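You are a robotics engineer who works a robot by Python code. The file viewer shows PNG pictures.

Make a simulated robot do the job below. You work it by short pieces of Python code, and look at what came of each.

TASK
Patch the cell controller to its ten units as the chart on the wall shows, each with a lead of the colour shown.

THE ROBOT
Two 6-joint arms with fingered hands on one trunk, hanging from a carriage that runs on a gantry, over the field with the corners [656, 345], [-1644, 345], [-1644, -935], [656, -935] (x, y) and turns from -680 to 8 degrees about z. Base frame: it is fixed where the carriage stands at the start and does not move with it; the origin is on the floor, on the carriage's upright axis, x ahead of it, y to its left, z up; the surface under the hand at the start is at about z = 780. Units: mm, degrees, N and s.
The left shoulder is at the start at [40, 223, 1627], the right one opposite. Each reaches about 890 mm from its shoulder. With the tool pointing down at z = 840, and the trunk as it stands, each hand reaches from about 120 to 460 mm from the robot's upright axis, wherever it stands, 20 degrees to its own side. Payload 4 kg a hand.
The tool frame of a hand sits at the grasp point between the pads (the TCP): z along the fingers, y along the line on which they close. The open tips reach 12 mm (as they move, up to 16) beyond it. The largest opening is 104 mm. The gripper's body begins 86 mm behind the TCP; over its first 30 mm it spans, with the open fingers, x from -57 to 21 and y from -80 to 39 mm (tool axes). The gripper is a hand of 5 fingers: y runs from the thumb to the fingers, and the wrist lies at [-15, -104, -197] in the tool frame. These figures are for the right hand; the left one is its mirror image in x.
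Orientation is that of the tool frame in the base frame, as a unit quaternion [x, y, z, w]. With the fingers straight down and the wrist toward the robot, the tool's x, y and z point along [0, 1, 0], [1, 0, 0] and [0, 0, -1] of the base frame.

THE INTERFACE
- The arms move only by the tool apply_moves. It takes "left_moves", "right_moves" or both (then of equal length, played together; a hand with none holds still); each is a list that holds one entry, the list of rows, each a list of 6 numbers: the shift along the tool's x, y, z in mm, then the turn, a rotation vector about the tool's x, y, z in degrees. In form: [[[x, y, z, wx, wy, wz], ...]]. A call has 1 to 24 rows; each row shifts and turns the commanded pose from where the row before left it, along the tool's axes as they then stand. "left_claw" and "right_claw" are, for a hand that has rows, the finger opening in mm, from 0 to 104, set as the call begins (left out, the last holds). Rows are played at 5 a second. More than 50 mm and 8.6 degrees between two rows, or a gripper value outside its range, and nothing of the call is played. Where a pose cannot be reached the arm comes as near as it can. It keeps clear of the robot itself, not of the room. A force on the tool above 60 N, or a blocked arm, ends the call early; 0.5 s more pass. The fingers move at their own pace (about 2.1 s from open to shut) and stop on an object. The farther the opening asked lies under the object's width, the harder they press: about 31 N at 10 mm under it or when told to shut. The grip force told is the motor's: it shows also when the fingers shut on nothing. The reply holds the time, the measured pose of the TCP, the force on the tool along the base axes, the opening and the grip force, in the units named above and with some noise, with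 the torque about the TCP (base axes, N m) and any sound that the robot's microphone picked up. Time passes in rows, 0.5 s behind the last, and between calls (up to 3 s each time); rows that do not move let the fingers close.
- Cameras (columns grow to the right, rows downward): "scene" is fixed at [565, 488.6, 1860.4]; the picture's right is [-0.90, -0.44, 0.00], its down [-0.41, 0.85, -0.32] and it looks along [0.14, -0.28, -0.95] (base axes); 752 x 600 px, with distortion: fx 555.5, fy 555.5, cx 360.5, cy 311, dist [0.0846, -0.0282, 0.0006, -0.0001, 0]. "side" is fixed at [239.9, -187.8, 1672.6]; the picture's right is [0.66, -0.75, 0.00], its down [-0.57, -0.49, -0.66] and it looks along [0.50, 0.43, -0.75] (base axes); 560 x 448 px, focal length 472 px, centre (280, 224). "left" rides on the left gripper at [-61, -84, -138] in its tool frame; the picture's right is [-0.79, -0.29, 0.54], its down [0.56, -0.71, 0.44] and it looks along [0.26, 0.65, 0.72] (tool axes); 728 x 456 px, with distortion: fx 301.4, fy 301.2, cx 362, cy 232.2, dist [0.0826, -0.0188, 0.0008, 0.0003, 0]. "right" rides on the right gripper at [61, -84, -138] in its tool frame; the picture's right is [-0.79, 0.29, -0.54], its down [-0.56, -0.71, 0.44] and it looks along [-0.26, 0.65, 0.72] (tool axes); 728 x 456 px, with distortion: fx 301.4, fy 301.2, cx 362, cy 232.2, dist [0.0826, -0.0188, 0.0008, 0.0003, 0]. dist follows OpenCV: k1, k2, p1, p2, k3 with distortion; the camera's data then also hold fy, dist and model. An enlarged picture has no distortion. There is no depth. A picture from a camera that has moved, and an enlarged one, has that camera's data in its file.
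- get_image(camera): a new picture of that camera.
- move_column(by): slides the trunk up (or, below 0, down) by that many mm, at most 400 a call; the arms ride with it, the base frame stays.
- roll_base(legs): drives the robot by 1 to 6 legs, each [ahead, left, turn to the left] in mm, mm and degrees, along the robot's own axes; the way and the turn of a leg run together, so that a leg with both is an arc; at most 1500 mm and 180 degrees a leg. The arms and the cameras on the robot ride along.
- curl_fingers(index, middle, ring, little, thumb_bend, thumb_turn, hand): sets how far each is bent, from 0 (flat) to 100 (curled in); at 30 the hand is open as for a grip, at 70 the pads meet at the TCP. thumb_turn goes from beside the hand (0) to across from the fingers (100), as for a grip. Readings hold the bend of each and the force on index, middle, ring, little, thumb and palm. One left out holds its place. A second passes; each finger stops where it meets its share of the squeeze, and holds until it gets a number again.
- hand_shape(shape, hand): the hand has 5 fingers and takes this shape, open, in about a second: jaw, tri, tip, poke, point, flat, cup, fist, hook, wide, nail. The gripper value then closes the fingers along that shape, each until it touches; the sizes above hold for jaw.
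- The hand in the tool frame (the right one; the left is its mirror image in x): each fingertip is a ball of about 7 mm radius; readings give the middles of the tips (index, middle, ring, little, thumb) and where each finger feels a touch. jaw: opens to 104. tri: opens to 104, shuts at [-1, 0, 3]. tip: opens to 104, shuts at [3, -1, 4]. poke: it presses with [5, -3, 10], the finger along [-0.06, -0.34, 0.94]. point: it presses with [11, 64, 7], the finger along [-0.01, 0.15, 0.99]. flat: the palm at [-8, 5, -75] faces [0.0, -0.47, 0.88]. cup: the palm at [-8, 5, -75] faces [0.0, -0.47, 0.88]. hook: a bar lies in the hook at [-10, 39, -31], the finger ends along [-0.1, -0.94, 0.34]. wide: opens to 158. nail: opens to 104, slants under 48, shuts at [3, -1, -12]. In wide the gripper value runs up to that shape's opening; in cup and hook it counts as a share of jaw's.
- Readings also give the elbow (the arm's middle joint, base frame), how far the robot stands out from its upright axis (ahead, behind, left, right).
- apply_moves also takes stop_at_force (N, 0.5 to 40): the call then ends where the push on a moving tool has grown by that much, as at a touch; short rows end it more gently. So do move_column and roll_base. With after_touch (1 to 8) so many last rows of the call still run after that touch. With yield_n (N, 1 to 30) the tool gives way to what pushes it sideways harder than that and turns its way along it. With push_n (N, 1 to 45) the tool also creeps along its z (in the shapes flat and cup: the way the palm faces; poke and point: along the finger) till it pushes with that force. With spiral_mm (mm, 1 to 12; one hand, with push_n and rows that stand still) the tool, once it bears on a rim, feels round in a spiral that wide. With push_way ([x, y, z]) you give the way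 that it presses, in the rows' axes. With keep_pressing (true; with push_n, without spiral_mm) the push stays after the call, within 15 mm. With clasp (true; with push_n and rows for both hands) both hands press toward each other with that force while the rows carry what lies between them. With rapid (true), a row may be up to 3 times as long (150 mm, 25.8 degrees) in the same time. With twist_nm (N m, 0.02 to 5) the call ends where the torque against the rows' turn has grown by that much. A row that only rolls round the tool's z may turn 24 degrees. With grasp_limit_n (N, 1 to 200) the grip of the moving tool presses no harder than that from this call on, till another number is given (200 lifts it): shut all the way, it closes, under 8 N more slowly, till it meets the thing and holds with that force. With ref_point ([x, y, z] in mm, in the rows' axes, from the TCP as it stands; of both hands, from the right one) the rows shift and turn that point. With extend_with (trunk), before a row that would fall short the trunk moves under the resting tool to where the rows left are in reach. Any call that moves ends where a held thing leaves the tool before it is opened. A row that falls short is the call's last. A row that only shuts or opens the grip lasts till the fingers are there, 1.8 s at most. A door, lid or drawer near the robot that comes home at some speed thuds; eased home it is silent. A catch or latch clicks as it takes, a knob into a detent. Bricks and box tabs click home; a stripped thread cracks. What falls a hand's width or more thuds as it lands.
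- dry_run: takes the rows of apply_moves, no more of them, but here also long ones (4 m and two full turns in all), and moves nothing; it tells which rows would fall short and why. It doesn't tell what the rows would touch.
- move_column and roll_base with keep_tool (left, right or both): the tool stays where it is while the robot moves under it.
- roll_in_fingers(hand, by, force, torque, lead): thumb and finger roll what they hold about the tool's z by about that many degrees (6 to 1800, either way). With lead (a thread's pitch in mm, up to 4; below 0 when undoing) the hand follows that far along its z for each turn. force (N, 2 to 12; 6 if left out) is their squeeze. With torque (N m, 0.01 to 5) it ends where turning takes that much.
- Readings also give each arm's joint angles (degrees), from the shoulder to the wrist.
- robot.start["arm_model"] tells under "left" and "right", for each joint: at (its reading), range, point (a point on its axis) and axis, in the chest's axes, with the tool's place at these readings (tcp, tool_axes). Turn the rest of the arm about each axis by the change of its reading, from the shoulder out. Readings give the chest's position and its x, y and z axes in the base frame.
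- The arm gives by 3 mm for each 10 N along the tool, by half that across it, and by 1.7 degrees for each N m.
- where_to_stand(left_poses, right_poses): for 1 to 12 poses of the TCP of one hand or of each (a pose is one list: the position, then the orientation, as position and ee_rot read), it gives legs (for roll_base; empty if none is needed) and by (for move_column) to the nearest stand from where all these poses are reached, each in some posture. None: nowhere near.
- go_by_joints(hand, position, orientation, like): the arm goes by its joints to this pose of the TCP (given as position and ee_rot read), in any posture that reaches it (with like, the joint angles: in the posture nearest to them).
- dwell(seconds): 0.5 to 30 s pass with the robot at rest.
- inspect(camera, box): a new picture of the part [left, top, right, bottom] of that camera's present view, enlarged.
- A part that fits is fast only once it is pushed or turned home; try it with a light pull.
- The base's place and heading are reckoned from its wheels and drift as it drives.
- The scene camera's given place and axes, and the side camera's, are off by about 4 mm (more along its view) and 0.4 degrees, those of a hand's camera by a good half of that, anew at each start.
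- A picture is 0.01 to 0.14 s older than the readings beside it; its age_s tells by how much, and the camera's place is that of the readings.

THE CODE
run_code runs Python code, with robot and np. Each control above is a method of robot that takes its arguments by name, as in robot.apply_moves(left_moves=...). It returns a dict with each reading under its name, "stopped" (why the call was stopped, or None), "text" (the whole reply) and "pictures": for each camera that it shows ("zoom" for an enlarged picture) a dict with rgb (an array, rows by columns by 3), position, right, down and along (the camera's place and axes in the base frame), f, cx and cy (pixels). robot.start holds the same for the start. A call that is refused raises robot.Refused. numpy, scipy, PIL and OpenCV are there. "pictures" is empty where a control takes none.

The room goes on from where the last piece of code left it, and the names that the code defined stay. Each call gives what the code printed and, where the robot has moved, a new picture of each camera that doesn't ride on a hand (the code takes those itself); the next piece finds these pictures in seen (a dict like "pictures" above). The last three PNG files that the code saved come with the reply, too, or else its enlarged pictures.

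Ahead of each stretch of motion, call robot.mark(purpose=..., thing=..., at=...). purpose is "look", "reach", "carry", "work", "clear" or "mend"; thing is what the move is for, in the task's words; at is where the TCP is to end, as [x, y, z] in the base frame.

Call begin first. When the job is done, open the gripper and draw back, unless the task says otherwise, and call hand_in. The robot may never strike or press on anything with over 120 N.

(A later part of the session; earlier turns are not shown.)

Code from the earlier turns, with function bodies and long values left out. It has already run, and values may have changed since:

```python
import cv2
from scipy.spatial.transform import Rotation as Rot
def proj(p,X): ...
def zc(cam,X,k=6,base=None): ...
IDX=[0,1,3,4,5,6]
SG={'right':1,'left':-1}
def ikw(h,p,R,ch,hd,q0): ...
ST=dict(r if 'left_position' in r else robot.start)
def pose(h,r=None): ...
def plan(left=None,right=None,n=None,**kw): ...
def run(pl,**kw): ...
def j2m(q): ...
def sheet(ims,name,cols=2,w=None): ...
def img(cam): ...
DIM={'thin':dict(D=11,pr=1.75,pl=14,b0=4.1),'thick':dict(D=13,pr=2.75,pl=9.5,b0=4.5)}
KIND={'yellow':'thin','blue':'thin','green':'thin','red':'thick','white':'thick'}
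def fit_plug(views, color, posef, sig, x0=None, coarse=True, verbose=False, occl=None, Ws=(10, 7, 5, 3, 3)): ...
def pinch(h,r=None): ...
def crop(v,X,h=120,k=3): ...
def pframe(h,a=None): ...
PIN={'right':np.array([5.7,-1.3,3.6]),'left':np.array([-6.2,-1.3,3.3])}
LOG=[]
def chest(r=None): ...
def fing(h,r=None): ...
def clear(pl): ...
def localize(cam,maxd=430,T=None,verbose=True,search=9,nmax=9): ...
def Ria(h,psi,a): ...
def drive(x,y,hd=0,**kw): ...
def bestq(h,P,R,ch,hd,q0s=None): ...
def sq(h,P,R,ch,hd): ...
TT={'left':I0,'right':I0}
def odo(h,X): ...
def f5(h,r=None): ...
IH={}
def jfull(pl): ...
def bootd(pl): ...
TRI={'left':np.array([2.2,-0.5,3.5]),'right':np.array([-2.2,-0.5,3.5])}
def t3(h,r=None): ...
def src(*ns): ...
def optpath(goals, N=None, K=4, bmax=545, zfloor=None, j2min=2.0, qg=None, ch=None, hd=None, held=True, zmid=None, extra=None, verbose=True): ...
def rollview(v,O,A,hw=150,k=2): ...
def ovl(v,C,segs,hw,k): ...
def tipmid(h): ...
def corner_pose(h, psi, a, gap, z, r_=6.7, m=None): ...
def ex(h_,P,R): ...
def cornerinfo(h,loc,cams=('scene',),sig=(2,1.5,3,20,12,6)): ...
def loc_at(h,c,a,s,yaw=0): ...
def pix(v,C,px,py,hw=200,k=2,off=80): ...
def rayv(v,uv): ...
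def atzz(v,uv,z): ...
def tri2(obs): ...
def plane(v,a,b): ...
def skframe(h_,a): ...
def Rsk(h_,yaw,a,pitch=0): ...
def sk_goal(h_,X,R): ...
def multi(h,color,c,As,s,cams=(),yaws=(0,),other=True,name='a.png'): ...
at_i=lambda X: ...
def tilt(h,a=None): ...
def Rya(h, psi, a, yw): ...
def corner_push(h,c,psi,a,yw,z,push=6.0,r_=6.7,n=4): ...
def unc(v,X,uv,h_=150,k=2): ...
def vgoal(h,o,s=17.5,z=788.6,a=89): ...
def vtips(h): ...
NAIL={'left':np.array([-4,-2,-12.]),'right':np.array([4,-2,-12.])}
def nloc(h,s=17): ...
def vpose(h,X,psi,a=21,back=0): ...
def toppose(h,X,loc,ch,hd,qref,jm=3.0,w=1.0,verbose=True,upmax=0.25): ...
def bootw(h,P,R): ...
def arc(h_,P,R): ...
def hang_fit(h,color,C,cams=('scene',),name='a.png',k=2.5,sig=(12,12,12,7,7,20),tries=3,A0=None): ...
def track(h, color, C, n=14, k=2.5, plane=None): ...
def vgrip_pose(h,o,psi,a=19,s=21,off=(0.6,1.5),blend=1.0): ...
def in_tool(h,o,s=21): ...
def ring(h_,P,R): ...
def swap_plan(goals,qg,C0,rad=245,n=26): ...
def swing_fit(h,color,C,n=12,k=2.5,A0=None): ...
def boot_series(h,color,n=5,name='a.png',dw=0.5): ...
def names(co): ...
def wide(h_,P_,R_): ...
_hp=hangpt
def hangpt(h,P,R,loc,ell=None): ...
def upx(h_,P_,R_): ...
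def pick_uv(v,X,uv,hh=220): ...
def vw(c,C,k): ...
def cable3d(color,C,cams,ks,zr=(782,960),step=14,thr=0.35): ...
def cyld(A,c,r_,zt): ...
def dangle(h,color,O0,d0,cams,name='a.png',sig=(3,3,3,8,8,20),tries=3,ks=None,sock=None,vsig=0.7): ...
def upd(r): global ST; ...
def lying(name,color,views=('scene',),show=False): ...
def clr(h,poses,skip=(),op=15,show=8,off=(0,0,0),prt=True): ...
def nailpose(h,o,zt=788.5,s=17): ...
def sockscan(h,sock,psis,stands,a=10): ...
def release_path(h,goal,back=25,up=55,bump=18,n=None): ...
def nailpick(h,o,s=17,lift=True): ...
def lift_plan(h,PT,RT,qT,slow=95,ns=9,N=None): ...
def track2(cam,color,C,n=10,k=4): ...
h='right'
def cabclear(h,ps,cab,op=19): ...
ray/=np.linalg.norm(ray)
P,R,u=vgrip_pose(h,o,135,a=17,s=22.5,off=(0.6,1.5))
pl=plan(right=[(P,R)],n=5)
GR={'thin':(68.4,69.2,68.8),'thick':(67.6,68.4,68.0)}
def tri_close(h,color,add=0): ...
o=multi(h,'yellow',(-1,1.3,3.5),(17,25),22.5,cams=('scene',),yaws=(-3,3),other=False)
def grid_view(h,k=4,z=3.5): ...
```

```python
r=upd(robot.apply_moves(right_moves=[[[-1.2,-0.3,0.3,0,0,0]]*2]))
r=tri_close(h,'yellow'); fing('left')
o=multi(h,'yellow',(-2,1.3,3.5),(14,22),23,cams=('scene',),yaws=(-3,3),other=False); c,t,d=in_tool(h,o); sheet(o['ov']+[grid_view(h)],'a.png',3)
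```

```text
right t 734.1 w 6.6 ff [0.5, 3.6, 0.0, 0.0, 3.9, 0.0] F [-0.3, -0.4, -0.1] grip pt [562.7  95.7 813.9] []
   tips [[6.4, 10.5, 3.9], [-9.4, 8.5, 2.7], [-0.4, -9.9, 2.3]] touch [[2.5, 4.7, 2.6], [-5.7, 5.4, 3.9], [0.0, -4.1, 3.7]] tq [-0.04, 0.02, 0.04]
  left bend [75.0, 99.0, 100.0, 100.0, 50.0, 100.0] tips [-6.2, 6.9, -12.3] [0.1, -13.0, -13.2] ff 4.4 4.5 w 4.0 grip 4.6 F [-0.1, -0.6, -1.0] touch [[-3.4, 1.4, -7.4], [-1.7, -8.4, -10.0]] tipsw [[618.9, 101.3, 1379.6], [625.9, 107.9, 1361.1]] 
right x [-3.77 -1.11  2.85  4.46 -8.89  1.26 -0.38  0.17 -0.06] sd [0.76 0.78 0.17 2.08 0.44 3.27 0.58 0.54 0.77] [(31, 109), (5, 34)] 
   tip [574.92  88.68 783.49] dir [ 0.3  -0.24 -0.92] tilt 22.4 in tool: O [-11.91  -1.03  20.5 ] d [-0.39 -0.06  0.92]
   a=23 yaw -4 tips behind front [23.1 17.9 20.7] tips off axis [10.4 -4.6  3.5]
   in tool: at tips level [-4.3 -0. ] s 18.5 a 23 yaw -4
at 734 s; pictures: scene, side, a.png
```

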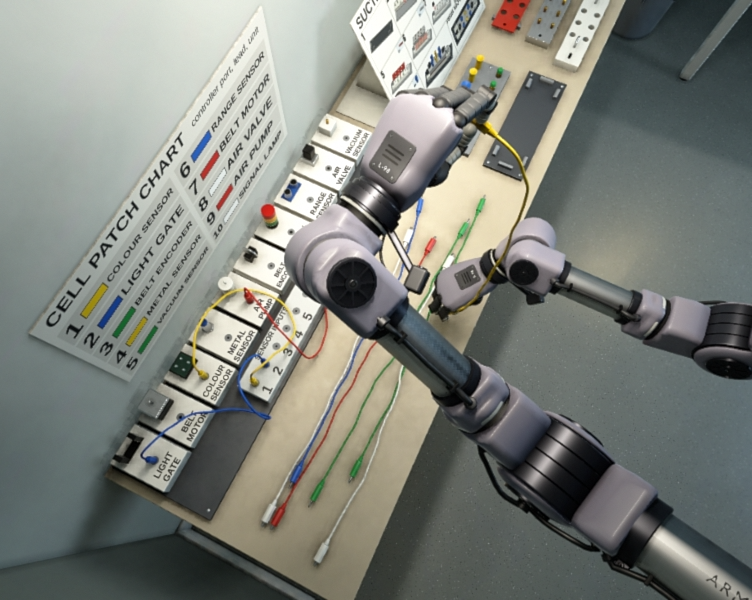

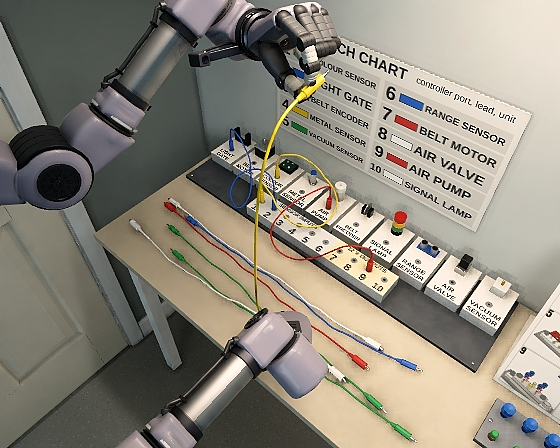

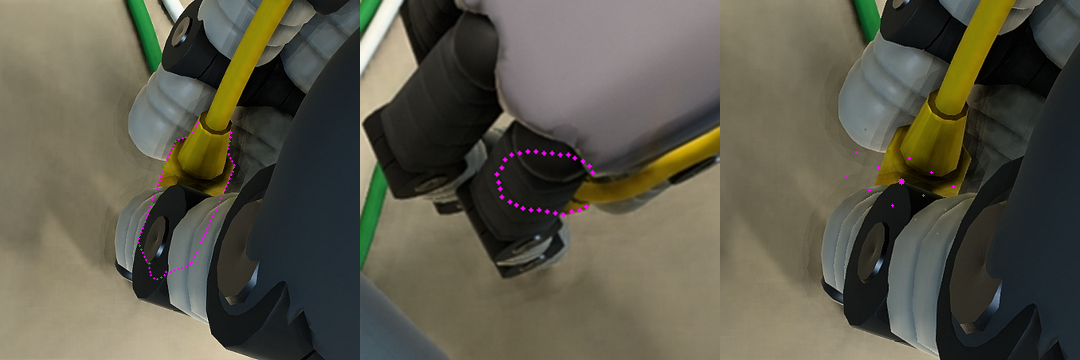

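```python
r=upd(robot.curl_fingers(hand='right',index=69.9)); f5('right'); t3('right')
A=pframe('right',22); IH['right']=dict(loc=(np.array([-2.2,0.8,3.5])+A[:,0]*21.5,A),T=TT['right'])
ELL=[46]
def hangpt(h,P,R,loc,ell=None): return _hp(h,P,R,loc,ell or ELL[0])
ch,hd=chest(); ST2=np.array([560,ch[1]+105,905.])
RL=Ria('left',125,48); A=pframe('left',90); Xn=ST2.copy(); PL=Xn-RL@NAIL['left']+RL@PIN['left']; qL=bestq('left',PL,RL,ch,hd)[0]; print(sq('left',PL,RL,ch,hd),[sq('left',*vpose('left',ST2,ps,19)[:2],ch,hd) for ps in (115,130)])
PT2,RT2,qT2=toppose('right',[ST2[0],ST2[1],ST2[2]+20+565-12],IH['right']['loc'],ch,hd,[56,-18,0,83,74,-78,-27],upmax=-0.68)
b0=bootw('left',pinch('left'),pose('left')[1]); b1=bootw('right',pinch('right'),pose('right')[1]); print(b0.round(0),b1.round(0),bootw('left',PL,RL).round(0),bootw('right',PT2,RT2).round(0))
C0=(b0+b1+bootw('left',PL,RL)+bootw('right',PT2,RT2))/4
pl=swap_plan({'left':(PL,RL),'right':(PT2,RT2)},{'left':qL,'right':qT2},C0,rad=240); jfull(pl); bootd(pl); clear(pl)
print(np.array([bootw('right',p+R@PIN['right'],R) for p,R in pl['right']]).round(0)[::3].tolist()); print(np.array([bootw('left',p+R@PIN['left'],R) for p,R in pl['left']]).round(0)[::3].tolist())
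sheet([grid_view('right')],'a.png',1)
```

```text
right t 735.2 w 5.1 ff [1.8, 1.8, 0.1, 0.0, 3.4, 0.1] F [0.0, 0.2, -0.8] grip pt [562.7  95.8 813.8] []
   tips [[6.1, 7.2, 3.0], [-10.8, 8.8, 4.0], [-1.3, -12.9, 3.2]] touch [[3.0, 3.0, 1.3], [-5.9, 5.5, 4.8], [-0.9, -6.8, 3.9]] tq [0.0, -0.03, -0.02]
[ 19   4  74  62 -82 -21] e0 j16 ['[  8 -10  98  21 -77 -19] e0 j2', '[ 13  -6  93  31 -84 -30] e0 j5']
top right [  57.  -18.   73.  121.  -97. -157.] j2 2.7 pinch [ 563.  374. 1485.] hang [ 562.  337. 1478.] pin dir [-0.02  0.49  0.87] index side [ 0.09  0.62 -0.78] z [-0.02  0.78  0.62] wrist [ 635.  236. 1410.] cost 7.1
[ 599.  110. 1373.] [558. 101. 831.] [551. 328. 922.] [ 561.  360. 1475.]
  left 31 rows; end q [ 19.   4.  74.  62. -82. -21.] j2 margin 5.7 err 0.0 min|q6| 82 max joint step 7 row max 29 mm 5.4 deg
  right 31 rows; end q [  57.  -18.   73.  121.  -97. -157.] j2 margin 2.7 err 0.0 min|q6| 65 max joint step 8 row max 40 mm 7.6 deg
  boot to boot [537, 522, 509, 496, 485, 476, 468, 461, 455, 450, 445, 441, 437, 433, 431, 429, 428, 430, 433, 438, 445, 454, 463, 473, 484, 496, 509, 521, 534, 547, 554]
  left lowest 876 lowest over panel 9999 max x 732 y 88..663
  right lowest 818 lowest over panel 9999 max x 710 y -166..382
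  hands apart 341; pinch distance max 594
[[557.0, 85.0, 843.0], [549.0, 14.0, 931.0], [543.0, -19.0, 1018.0], [538.0, -27.0, 1099.0], [535.0, -17.0, 1180.0], [535.0, 14.0, 1266.0], [538.0, 68.0, 1350.0], [544.0, 136.0, 1414.0], [550.0, 209.0, 1453.0], [556.0, 288.0, 1474.0], [561.0, 360.0, 1475.0]]
[[597.0, 120.0, 1377.0], [587.0, 187.0, 1395.0], [576.0, 260.0, 1392.0], [565.0, 333.0, 1367.0], [556.0, 397.0, 1318.0], [550.0, 442.0, 1253.0], [547.0, 464.0, 1176.0], [545.0, 461.0, 1097.0], [546.0, 434.0, 1024.0], [549.0, 384.0, 961.0], [551.0, 328.0, 922.0]]
at 735 s; pictures: scene, side, a.png
```

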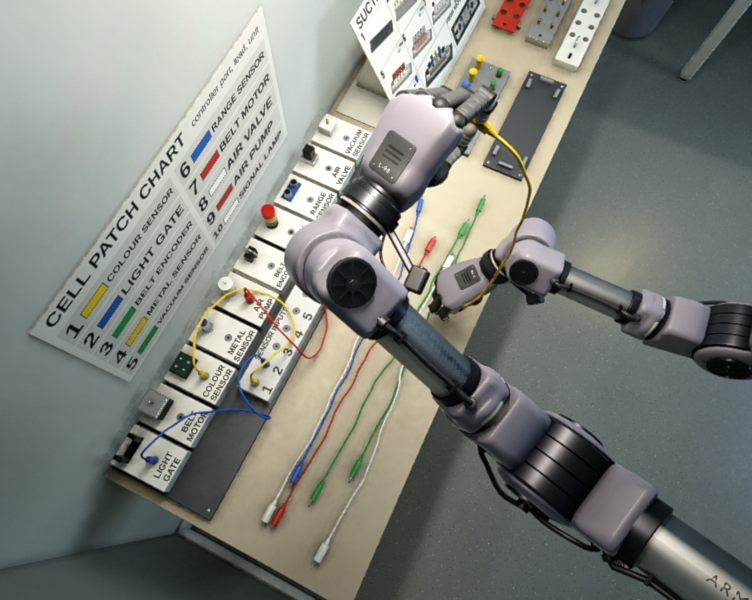

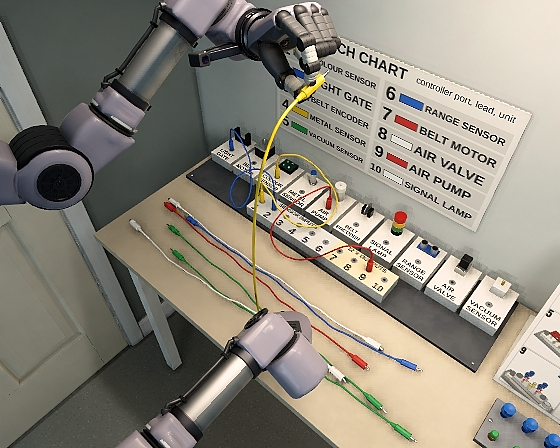

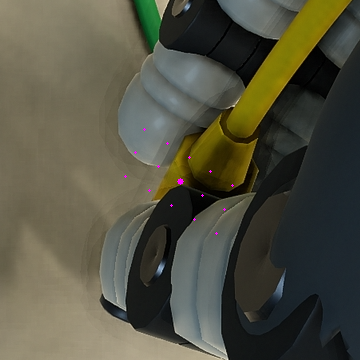

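```python
r=upd(robot.curl_fingers(hand='right',index=70.2,middle=70.4,thumb_bend=70.2)); f5('right'); t3('right')
ff=r['right_finger forces']
PT2=PT2-[0,0,13]; qT2=ikw('right',PT2-RT2@PIN['right'],RT2,ch,hd,qT2)[0]
pl=swap_plan({'left':(PL,RL),'right':(PT2,RT2)},{'left':qL,'right':qT2},C0,rad=240); jfull(pl); bootd(pl)
if min(ff[0],ff[1])>1.2 and ff[4]>4:
    robot.mark(purpose='carry',thing='turn the yellow lead end for end so that its left plug hangs',at=[float(v) for v in pl['left'][-1][0]])
    r=run(pl); f5('right'); t3('right'); fing('left')
C=pose('left')[0]+pose('left')[1]@NAIL['left']; vs=[vw('left',C,2),vw('side',C,4),vw('scene',C,5),vw('side',pose('right')[0],3)]; sheet([cv2.resize(v['rgb'],(480,360)) for v in vs],'a.png',4)
```

```text
right t 736.3 w 3.0 ff [5.4, 7.1, 0.0, 0.0, 12.0, 0.0] F [-0.4, -0.5, 2.0] grip pt [562.9  95.7 814.4] []
   tips [[6.1, 7.3, 4.8], [-10.3, 8.7, 6.3], [0.9, -9.4, 2.8]] touch [[2.9, 5.0, 1.5], [-6.2, 5.3, 6.1], [-0.4, -3.8, 4.9]] tq [0.0, 0.04, 0.0]
  left 31 rows; end q [ 19.   4.  74.  62. -82. -21.] j2 margin 5.7 err 0.0 min|q6| 82 max joint step 7 row max 29 mm 5.4 deg
  right 31 rows; end q [  56.  -18.   72.  121.  -98. -158.] j2 margin 2.6 err 0.0 min|q6| 65 max joint step 8 row max 40 mm 7.6 deg
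  boot to boot [536, 521, 508, 495, 484, 475, 467, 460, 454, 449, 444, 440, 436, 433, 430, 428, 428, 429, 432, 436, 442, 450, 458, 468, 478, 488, 500, 511, 523, 535, 541]
  right t 738.6 w 0.0 ff [0.0, 0.1, 0.0, 0.1, 0.2, 0.0] F [-0.8, -0.1, -0.8] grip pt [ 556.4  -28.6 1032.8] ['stopped in row 10 (right hand): the held thing left the tool; the commanded pose is now the measured one']
   tips [[6.3, 7.0, 3.3], [-10.1, 7.5, 2.8], [0.7, -6.8, 2.3]] touch [None, None, None] tq [-0.02, 0.01, 0.0]
  left bend [75.0, 99.0, 100.0, 100.0, 50.0, 100.0] tips [-6.2, 6.9, -12.3] [-0.7, -12.8, -13.3] ff 4.7 4.5 w 4.0 grip 5.0 F [0.4, -0.1, 0.5] touch [[-1.9, 2.1, -7.2], [-1.9, -8.0, -10.0]] tipsw [[592.4, 275.2, 1402.0], [601.8, 289.1, 1390.2]] stopped in row 10 (right hand): the held thing left the tool; the commanded pose is now the measured one
at 739 s; pictures: scene, side, a.png
```

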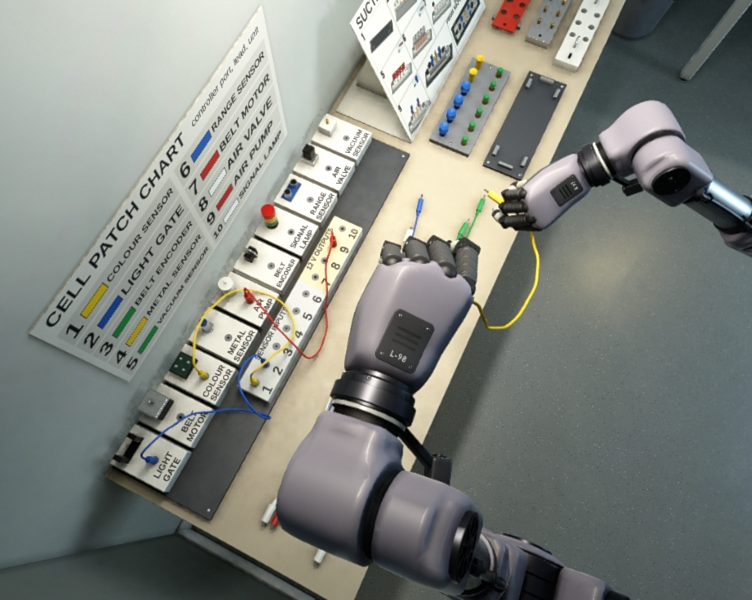

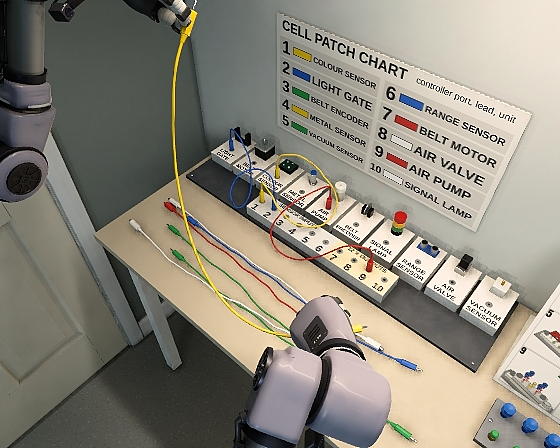

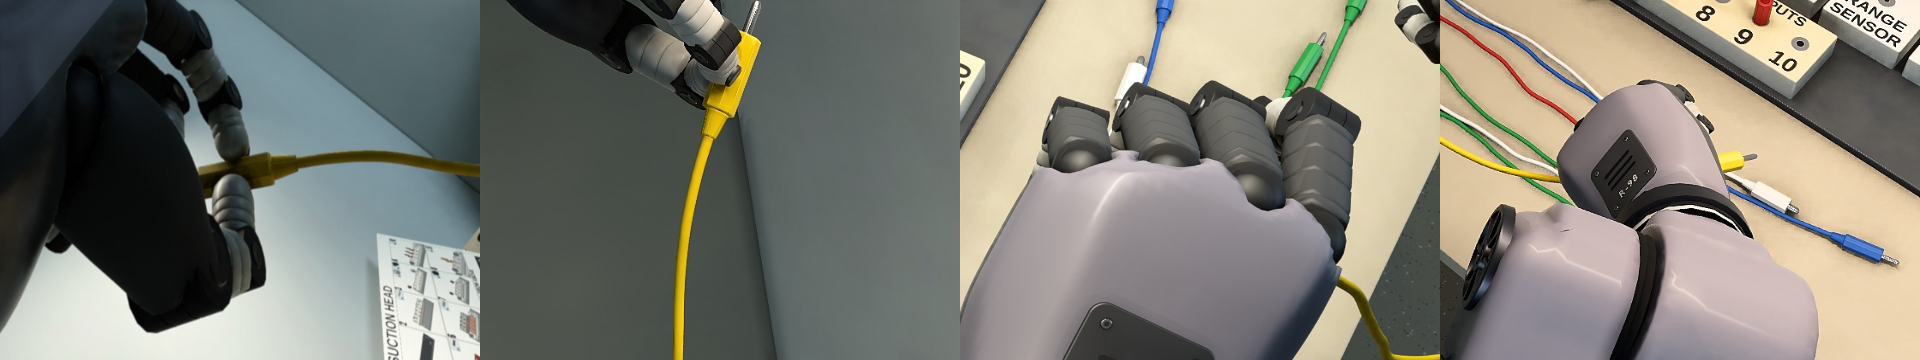

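```python
p,R=pose('right'); C=p+R@np.array([-15,0,0.]); vs=[vw('right',C,2),vw('scene',C,6),vw('side',C,6)]; sheet([cv2.resize(v['rgb'],(600,450)) for v in vs],'a.png',3)
print(R.round(2),p,ST['right_joint angles'])
```

```text
[[-0.75  0.12  0.65]
 [ 0.09  0.99 -0.07]
 [-0.65  0.   -0.76]] [ 552.5  -27.7 1034. ] [-1.2, 23.6, 0.0, 125.5, 50.2, -72.6, -78.9]
at 739 s; pictures: a.png
```

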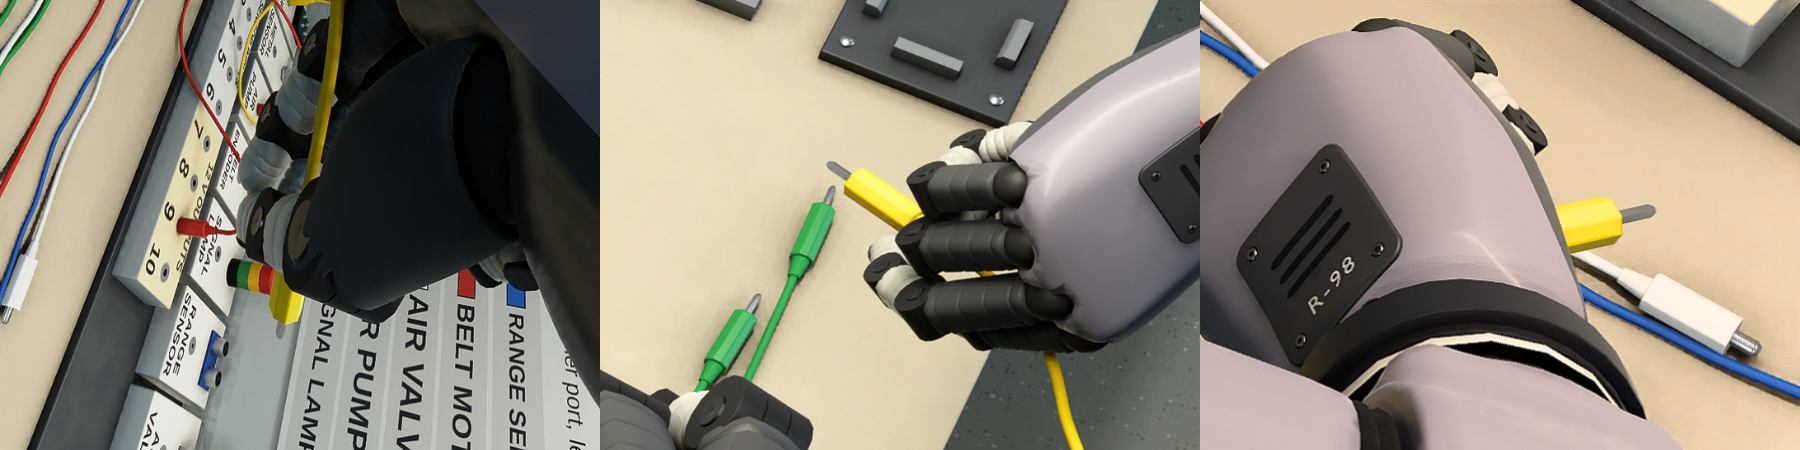

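```python
ch,hd=chest()
Lq=[L_ for L_ in LOG if abs(L_['time_s']-736.3)<0.2][-1]; pL,RL0=pose('left',Lq); PL0=pL+RL0@PIN['left']+[25,0,0]
PR,RR,u=vpose('right',[562,104,868],125,22)
pl=optpath({'left':(PL0,RL0),'right':(PR,RR)},qg={'left':np.array(Lq['left_joint angles'])},held=False,zmid={'left':1360,'right':860},N=13); jfull(pl); clear(pl); bootd(pl)
robot.mark(purpose='mend',thing='stand the slipped yellow plug on the table again',at=[float(v) for v in pl['right'][-1][0]])
r=run(pl); fing('left')
p,R=pose('right'); C=p+[0,0,-35]; vs=[vw('right',C,2),vw('scene',C,6),vw('side',C,6)]; sheet([cv2.resize(v['rgb'],(600,450)) for v in vs],'a.png',3)
```

```text
left 13 rows; end q [ 64. -14.  55.  99. -87. -56.] j2 margin 6.5 err 0.0 min|q6| 87 max joint step 7 row max 16 mm 3.2 deg
  right 13 rows; end q [ 12.  -1.  87.  37. -77. -29.] j2 margin 10.0 err 0.0 min|q6| 73 max joint step 4 row max 18 mm 6.5 deg
  left lowest 1302 lowest over panel 9999 max x 763 y 78..525
  right lowest 864 lowest over panel 9999 max x 631 y -156..132
  hands apart 301; pinch distance max 503
  boot to boot [459, 452, 447, 444, 443, 444, 446, 451, 457, 464, 473, 484, 490]
  left bend [75.0, 99.0, 100.0, 100.0, 50.0, 100.0] tips [-6.2, 6.9, -12.3] [-0.1, -13.0, -12.7] ff 4.8 4.6 w 4.4 grip 5.1 F [0.7, -0.1, -0.9] touch [[-2.3, 1.6, -6.9], [-1.1, -8.1, -9.8]] tipsw [[644.1, 100.0, 1381.9], [650.7, 106.2, 1363.2]]
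at 742 s; pictures: scene, side, a.png
```

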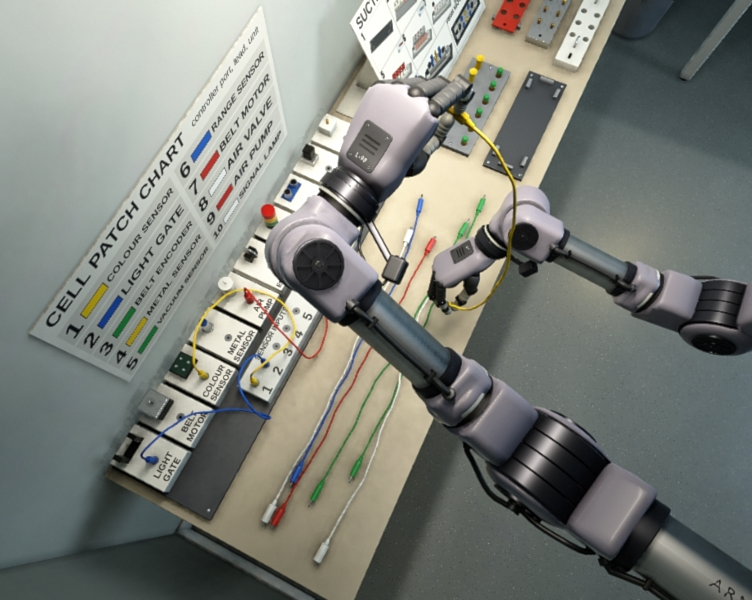

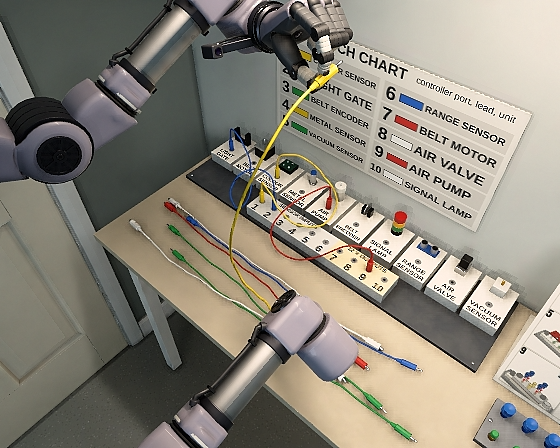

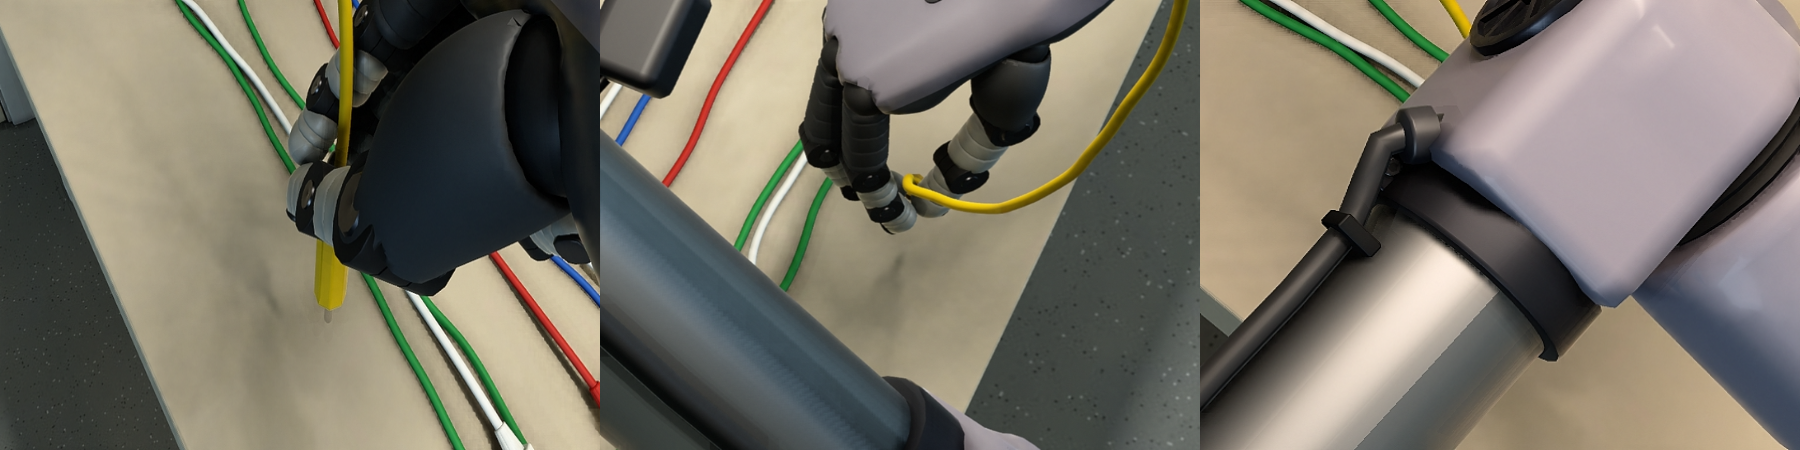

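```python
h='right'; P=pinch(h); p0,R=pose(h)
r=run(plan(right=[(P+[-3,3,-20],R)],n=4))
r=upd(robot.apply_moves(right_moves=[[[0]*6]*3],right_claw=26)); fing('left')
C=np.array([572,92,810.]); vs=[vw('right',C,2.5),vw('scene',C,6),vw('side',C,6)]; sheet([cv2.resize(v['rgb'],(600,450)) for v in vs],'a.png',3)
```

```text
left bend [75.0, 99.0, 100.0, 100.0, 50.0, 100.0] tips [-6.2, 6.9, -12.3] [-0.1, -13.0, -12.7] ff 4.7 4.8 w 4.4 grip 5.3 F [-0.4, 0.4, -0.9] touch [[-2.1, 1.5, -6.8], [-0.8, -8.3, -8.4]] tipsw [[644.1, 100.0, 1381.5], [650.7, 106.3, 1362.8]]
at 745 s; pictures: scene, side, a.png
```

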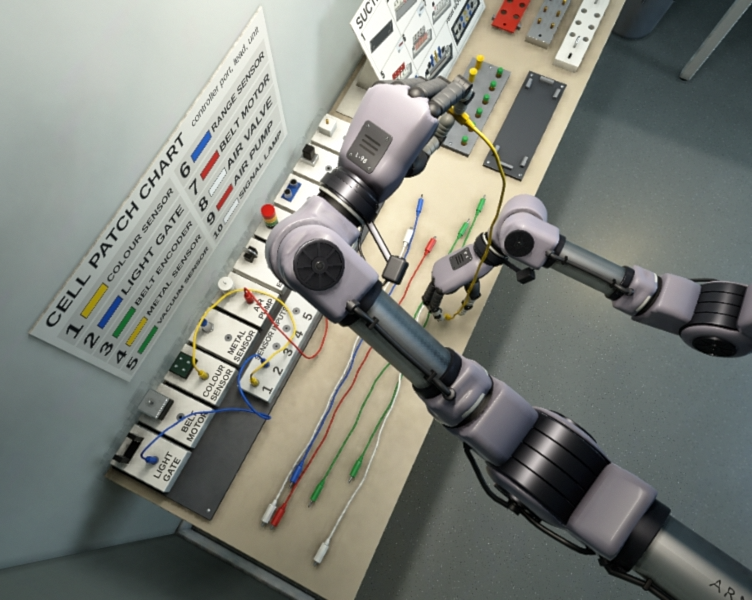

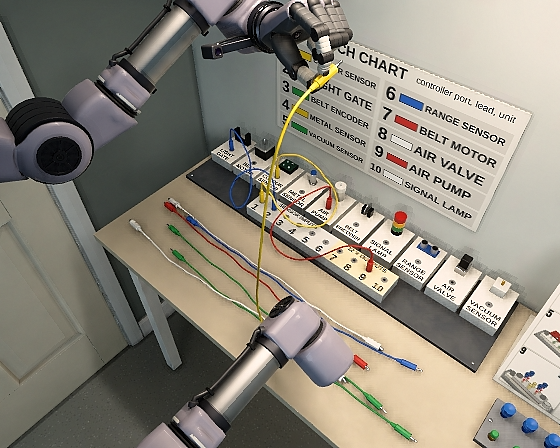

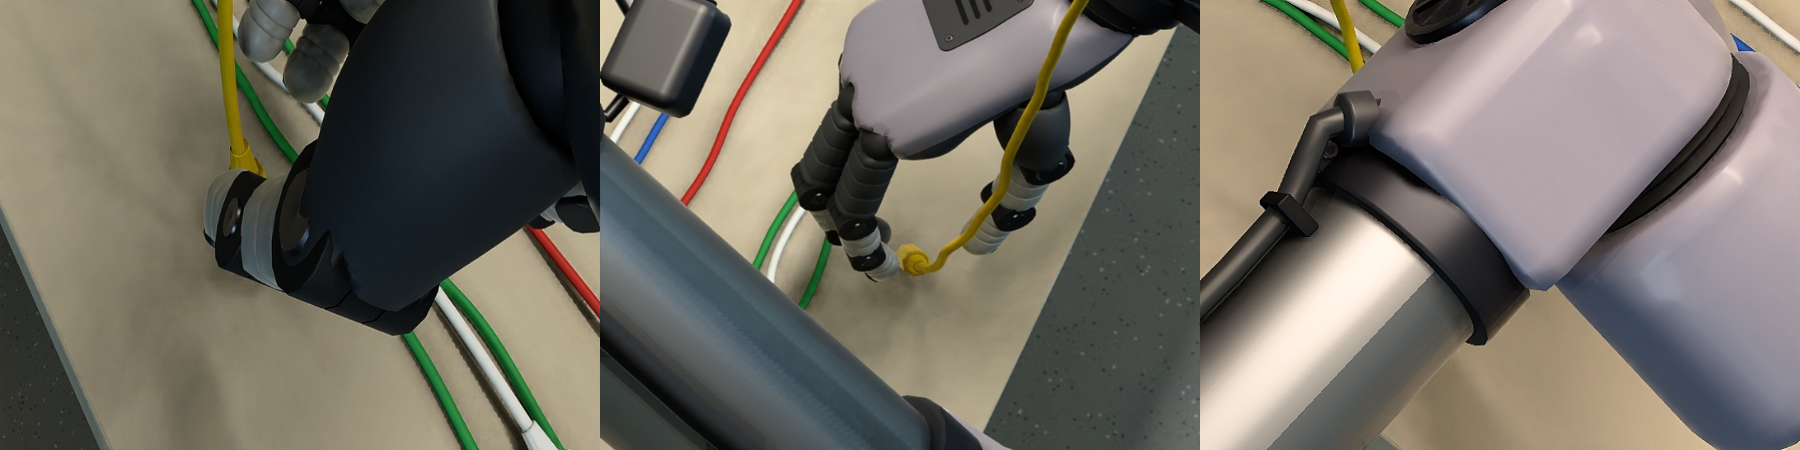

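```python
TT[h]=localize(h,T=TT[h],maxd=620,search=12) or TT[h]
def stand_pin(h,color,tip0,d0,cams,name='a.png',ks=None,tries=3,sig=(4,4,10,10,20),vsig=1.2):
    # plug standing on its pin on the table: the pin's end is tied to the table
    pl_=DIM[KIND[color]]['pl']; d0=np.array(d0,float)/np.linalg.norm(d0); t0=np.r_[tip0[0],tip0[1],780.3]; C=t0-d0*(pl_+20); vs=[vw(c,C,(ks or {}).get(c,6 if c not in SG else 3.5)) for c in cams]; nv=len(vs); res=[]
    y=np.cross([1.,0,0],d0); y/=np.linalg.norm(y); A0=np.stack([d0,y,np.cross(d0,y)],1)
    for t in range(tries):
        c1=C+np.r_[np.random.RandomState(t).randn(2)*np.array(sig[:2])*0.6*(t>0),0]
        def f(x,i):
            A=A0@Rot.from_rotvec(np.radians([0,x[2],x[3]])).as_matrix()@Rot.from_rotvec(np.radians([x[4],0,0])).as_matrix(); d=A[:,0]
            O=np.r_[c1[:2]+x[:2]+d[:2]*20,780.3+x[5]-d[2]*pl_]
            if i>0: O=O+vs[i]['right']*x[4+2*i]+vs[i]['down']*x[5+2*i]
            return O,A
        o=fit_plug(vs,color,f,list(sig)+[0.5]+[vsig]*(2*(nv-1))); o['O'],o['A']=f(o['x'],0); res.append((sum(q[0]/max(q[1],1) for q in o['q']),t,o))
    o=max(res)[2]; o['views']=vs; d=o['A'][:,0]; o['tip']=o['O']+d*pl_
    print(color,'pin at',o['tip'].round(1),'dir',d.round(2),'tilt %.0f'%np.degrees(np.arccos(-d[2])),'sd',o['sd'][:4].round(1),o['q'],'shift',o['x'][5:].round(1))
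    if h: o['c'],o['s'],o['dt']=in_tool(h,o); p,R=pose(h); o['loc']=(R.T@(odo(h,o['O'])-p),R.T@TT[h][0].T@o['A'])
    sheet(o['ov'],name,4); return o
Cb=atzz(vs[1],np.array([313,260])*[752/600,600/450],820.); print(Cb)
o=stand_pin(h,'yellow',[Cb[0],Cb[1]-16],[0.05,-0.4,-0.92],('scene','right'),tries=4)
Y,vs_=cable3d('yellow',np.array([555,115,930.]),('scene','right','side'),(4,1,3),zr=(800,1200),step=24,thr=0.6); print(Y[np.argsort(Y[:,2])].round(0).astype(int)[:,:3].tolist())
```

```text
right 16 marks, residual med 0.03 max 0.10 panel-odom at pinch [ 0.2   1.14 -0.83] rot [ 0.14  0.01 -0.06]
[561.48 108.73 820.  ]
yellow pin at [564.9  92.6 780.2] dir [ 0.14 -0.32 -0.94] tilt 20 sd [0.3 0.3 0.5 0.7] [(23, 34), (5, 90)] shift [-0.1 -0.2  0.6]
   in tool: at tips level [ 7.9 -0.8] s 60.8 a 42 yaw -5
[[551, 115, 861], [550, 125, 919], [563, 143, 921], [550, -35, 937], [545, 125, 943], [544, 125, 972], [546, 124, 1020], [544, 141, 1038], [547, 123, 1043], [547, 121, 1063], [555, 35, 1079], [548, 120, 1083], [550, 62, 1091], [549, 119, 1102], [549, 117, 1120], [548, 99, 1123], [550, 116, 1137]]
at 746 s; pictures: a.png
```

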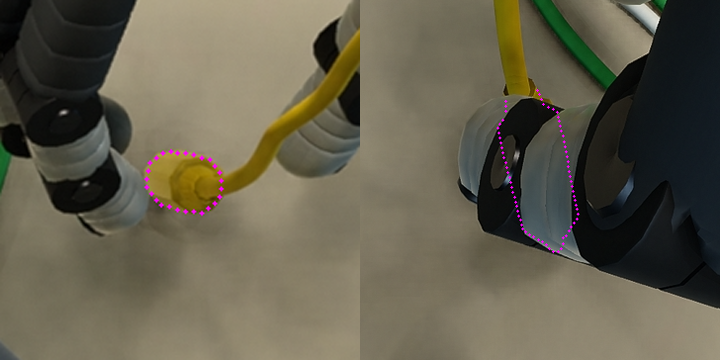

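```python
for d_ in ([33,-63,0],[49,-51,0],[42,-55,0]):
    q,e,m=ikw('left',pose('left')[0]+d_,pose('left')[1],ch,hd,ST['left_joint angles']); print(d_,q[IDX].round(0),round(e,1),round(j2m(q),1))
for psi in (115,125,135):
    ps=np.radians(psi); lit=np.array([-np.cos(ps),-np.sin(ps),0]); d=-(lit*np.sin(np.radians(18))+np.array([0,0,np.cos(np.radians(18))])); y=np.cross([1.,0,0],d); y/=np.linalg.norm(y)
    oo=dict(O=np.array([565,92.6,780.3])-d*14,A=np.stack([d,y,np.cross(d,y)],1)); P,R,u=vgrip_pose('right',oo,psi,a=6,s=22.5); print(psi,lit.round(2),P.round(0),sq('right',P,R,ch,hd)); clr('right',[(P-R@PIN['right'],R)],op=19,show=30)
sheet([img('side')],'a.png',1)
```

```text
[33, -63, 0] [ 80. -18.  22. 100. -82. -74.] 13.8 3.0
[49, -51, 0] [ 81. -16.  22. 100. -81. -74.] 21.5 4.4
[42, -55, 0] [ 81. -17.  22. 100. -82. -74.] 17.8 3.9
115 [ 0.42 -0.91  0.  ] [565.  86. 819.] [ 11   1  78  40 -64 -26] e0 j13
   right clear: >30
125 [ 0.57 -0.82  0.  ] [566.  86. 819.] [ 16   3  72  44 -70 -36] e0 j14
   right clear: >30
135 [ 0.71 -0.71  0.  ] [566.  87. 819.] [ 22   3  64  47 -75 -45] e0 j15
   right clear: >30
at 746 s; pictures: a.png
```

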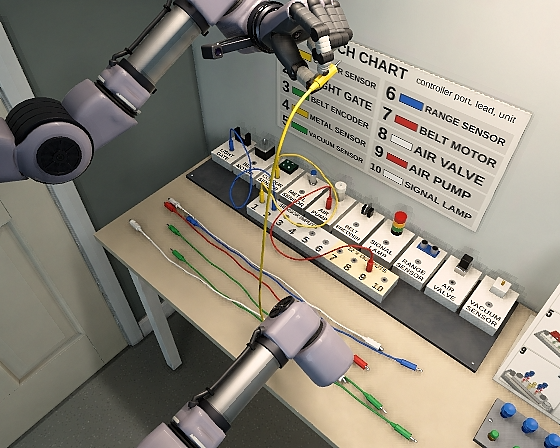

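```python
robot.mark(purpose='mend',thing='tip the standing yellow plug toward the right hand',at=[float(v) for v in pose('right')[0]+[30,-60,0]])
r=drive(ch[0]+30,ch[1]-60,0); fing('left'); ch,hd=chest()
TT[h]=localize(h,T=TT[h],maxd=620,search=12) or TT[h]
o=stand_pin(h,'yellow',[565,92.6],[-0.12,0.28,-0.95],('right','scene'),tries=5,sig=(8,8,12,12,20))
sheet(o['ov']+[cv2.resize(img('right')['rgb'],(575,360))],'a.png',3)
```

```text
left bend [75.0, 99.0, 100.0, 100.0, 50.0, 100.0] tips [-6.2, 6.9, -12.3] [-0.1, -13.0, -12.7] ff 5.0 5.3 w 5.1 grip 4.8 F [0.7, 0.1, 0.6] touch [[-2.6, 2.1, -7.2], [-3.0, -7.6, -10.2]] tipsw [[674.9, 42.6, 1380.8], [681.6, 48.8, 1362.1]] 
right 12 marks, residual med 0.04 max 0.11 panel-odom at pinch [-1.34  0.34  0.17] rot [ 0.11  0.09 -0.03]
yellow pin at [566.3  92.2 780.2] dir [-0.21  0.31 -0.93] tilt 22 sd [0.2 0.2 0.5 0.2] [(68, 80), (0, 57)] shift [-0.1  0.   0. ]
   in tool: at tips level [14.8  4.2] s 65.7 a -0 yaw -2
at 749 s; pictures: scene, side, a.png
```

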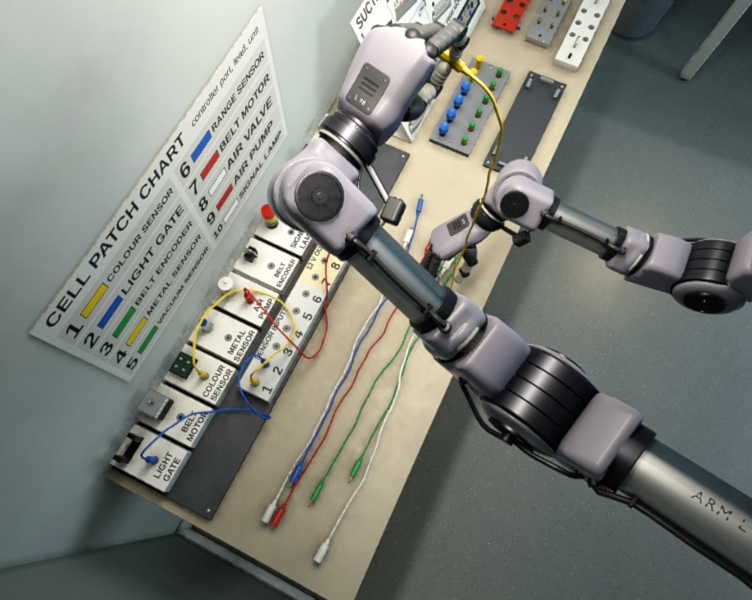

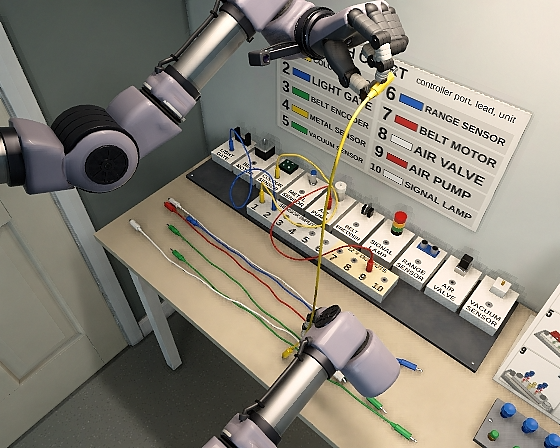

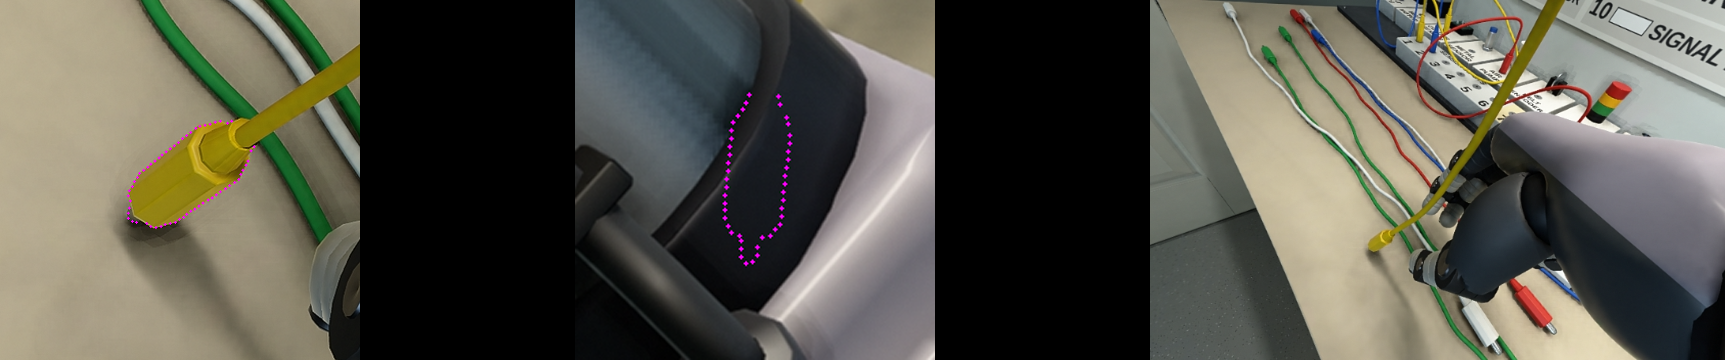

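```python
def go_grip(h,o,psi,a,s=23,claw=19,n=7,pre=12):
    P,R,u=vgrip_pose(h,o,psi,a=a,s=s,off=(1.7,1.5)); d=TT[h][0].T@o['A'][:,0]
    pl=plan(**{h:[(P-u*pre-d*pre*0.9,R),(P,R)]},n=n); jfull(pl); clr(h,pl[h],op=claw*0.5+7,show=12)
    r=run(pl,**{h+'_claw':claw}); f5(h); return r
robot.mark(purpose='reach',thing='standing yellow plug',at=[573.,81.,817.])
r=go_grip(h,o,125,8); TT[h]=localize(h,T=TT[h],maxd=620,search=12) or TT[h]
o=stand_pin(h,'yellow',o['tip'],o['A'][:,0],('right','side'),tries=3,sig=(2,2,4,4,20)); fing('left')
sheet(o['ov']+[grid_view(h)],'a.png',3)
```

```text
right 7 rows; end q [ 13.  -2.  74.  44. -71. -33.] j2 margin 9.3 err 0.0 min|q6| 71 max joint step 3 row max 10 mm 1.9 deg
   right clear: >12
  right t 750.3 w 18.6 ff [0.0, 0.0, 0.0, 0.1, 0.1, 0.0] F [-0.6, -0.8, -0.1] grip pt [575.5  76.7 815. ] []
right 27 marks, residual med 0.03 max 0.11 panel-odom at pinch [-0.36  0.5   0.06] rot [ 0.09  0.07 -0.05]
yellow pin at [566.3  92.7 780.2] dir [-0.18  0.34 -0.92] tilt 23 sd [0.3 0.2 0.5 0.2] [(56, 95), (32, 49)] shift [-0.1  0.1  0.5]
   in tool: at tips level [ 0.9 -0.6] s 25.4 a 8 yaw 0
  left bend [75.0, 99.0, 100.0, 100.0, 50.0, 100.0] tips [-6.2, 6.9, -12.3] [-0.1, -13.0, -12.7] ff 5.2 5.3 w 5.1 grip 5.0 F [0.7, -0.5, -0.3] touch [[-1.2, 1.2, -7.4], [-0.7, -8.2, -10.3]] tipsw [[675.0, 42.3, 1380.8], [681.7, 48.5, 1362.1]]
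at 750 s; pictures: scene, side, a.png
```

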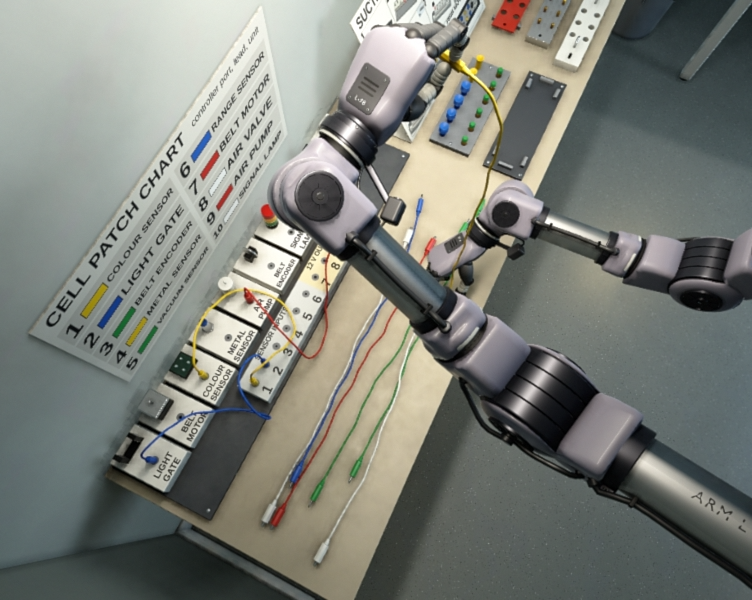

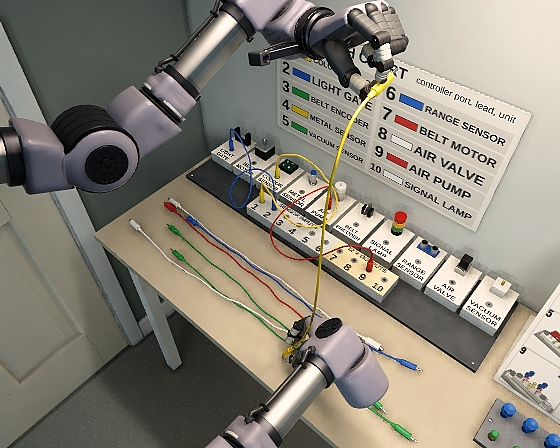

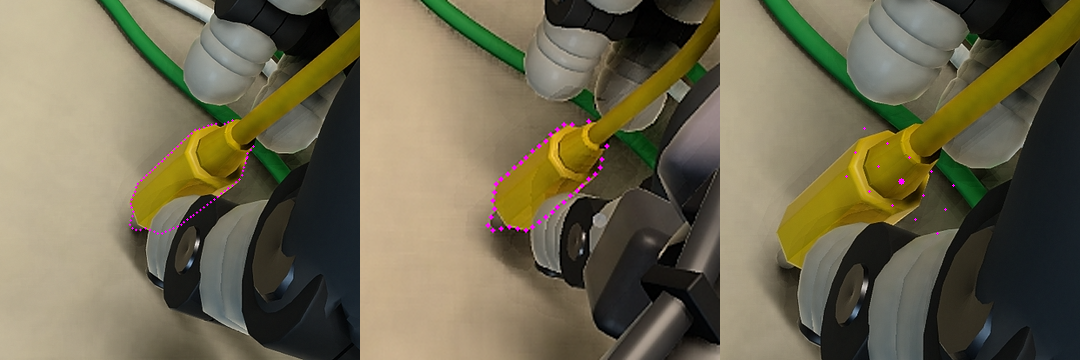

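```python
GR['thin']=(68.3,69.4,68.7)
def centre(h,o,s=23,tx=-0.7,ty=1.0):
    c,t,d=o['c'],o['s'],o['dt']; X=np.r_[c,3.5]+d*(t-s); e=X-np.array([tx*SG[h],ty,3.5]); print('   shift in tool',e.round(1))
    if np.linalg.norm(e[:2])>0.7 or abs(e[2])>1.5: upd(robot.apply_moves(**{h+'_moves':[[[float(v) for v in np.r_[e/2,0,0,0]]]*2]}))
centre(h,o); r=tri_close(h,'yellow')
o=multi(h,'yellow',(-0.7,1.0,3.5),(3,9),23,cams=('side',),yaws=(0,),other=False); c,t,d=in_tool(h,o); sheet(o['ov']+[grid_view(h)],'a.png',3)
```

```text
Traceback (most recent call last):
  File "code456", line 5, in <module>
    centre(h,o); r=tri_close(h,'yellow')
    ~~~~~~^^^^^
  File "code456", line 3, in centre
    c,t,d=o['c'],o['s'],o['dt']; X=np.r_[c,3.5]+d*(t-s); e=X-np.array([tx*SG[h],ty,3.5]); print('   shift in tool',e.round(1))
                                   ~~~~~~~~~~~~^~~~~~~~
ValueError: operands could not be broadcast together with shapes (4,) (3,)
at 750 s; pictures: none, as the robot has not moved
```

```python
def centre(h,o,s=23,tx=-0.7,ty=1.0):
    c,t,d=o['c'],o['s'],o['dt']; X=c+d*(t-s); e=X-np.array([tx*SG[h],ty,3.5]); print('   shift in tool',e.round(1))
    if np.linalg.norm(e[:2])>0.7 or abs(e[2])>1.5: upd(robot.apply_moves(**{h+'_moves':[[[float(v) for v in np.r_[e/2,0,0,0]]]*2]}))
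centre(h,o); r=tri_close(h,'yellow')
o=multi(h,'yellow',(-0.7,1.0,3.5),(3,9),23,cams=('side',),yaws=(0,),other=False); c,t,d=in_tool(h,o); sheet(o['ov']+[grid_view(h)],'a.png',3)
```

```text
shift in tool [ 1.3 -1.5  2.4]
  right t 752.4 w 6.0 ff [3.4, 0.8, 0.1, 0.0, 3.8, 0.0] F [0.0, 0.1, -0.1] grip pt [573.7  76.2 812.5] []
   tips [[6.2, 10.0, 4.4], [-9.8, 8.1, 4.2], [-1.0, -9.7, 3.0]] touch [[2.5, 5.6, 3.6], [-6.4, 4.6, 5.4], [-1.2, -4.0, 3.5]] tq [0.0, 0.0, 0.04]
right x [-0.66  1.05 -0.17 -0.66 -2.08  3.42 -0.01  0.54  0.14] sd [1.16 0.77 0.42 2.33 0.36 0.47 0.39 0.36 0.73] [(58, 110), (31, 49)] 
   tip [567.29  93.7  780.75] dir [-0.19  0.38 -0.9 ] tilt 25.3 in tool: O [-2.31  2.29 25.81] d [-0.09  0.03  1.  ]
   a=5 yaw 1 tips behind front [21.9 20.7 23.1] tips off axis [ 6.6 -9.4 -0.7]
   in tool: at tips level [0.1 2. ] s 22.5 a 5 yaw 1
at 753 s; pictures: scene, side, a.png
```

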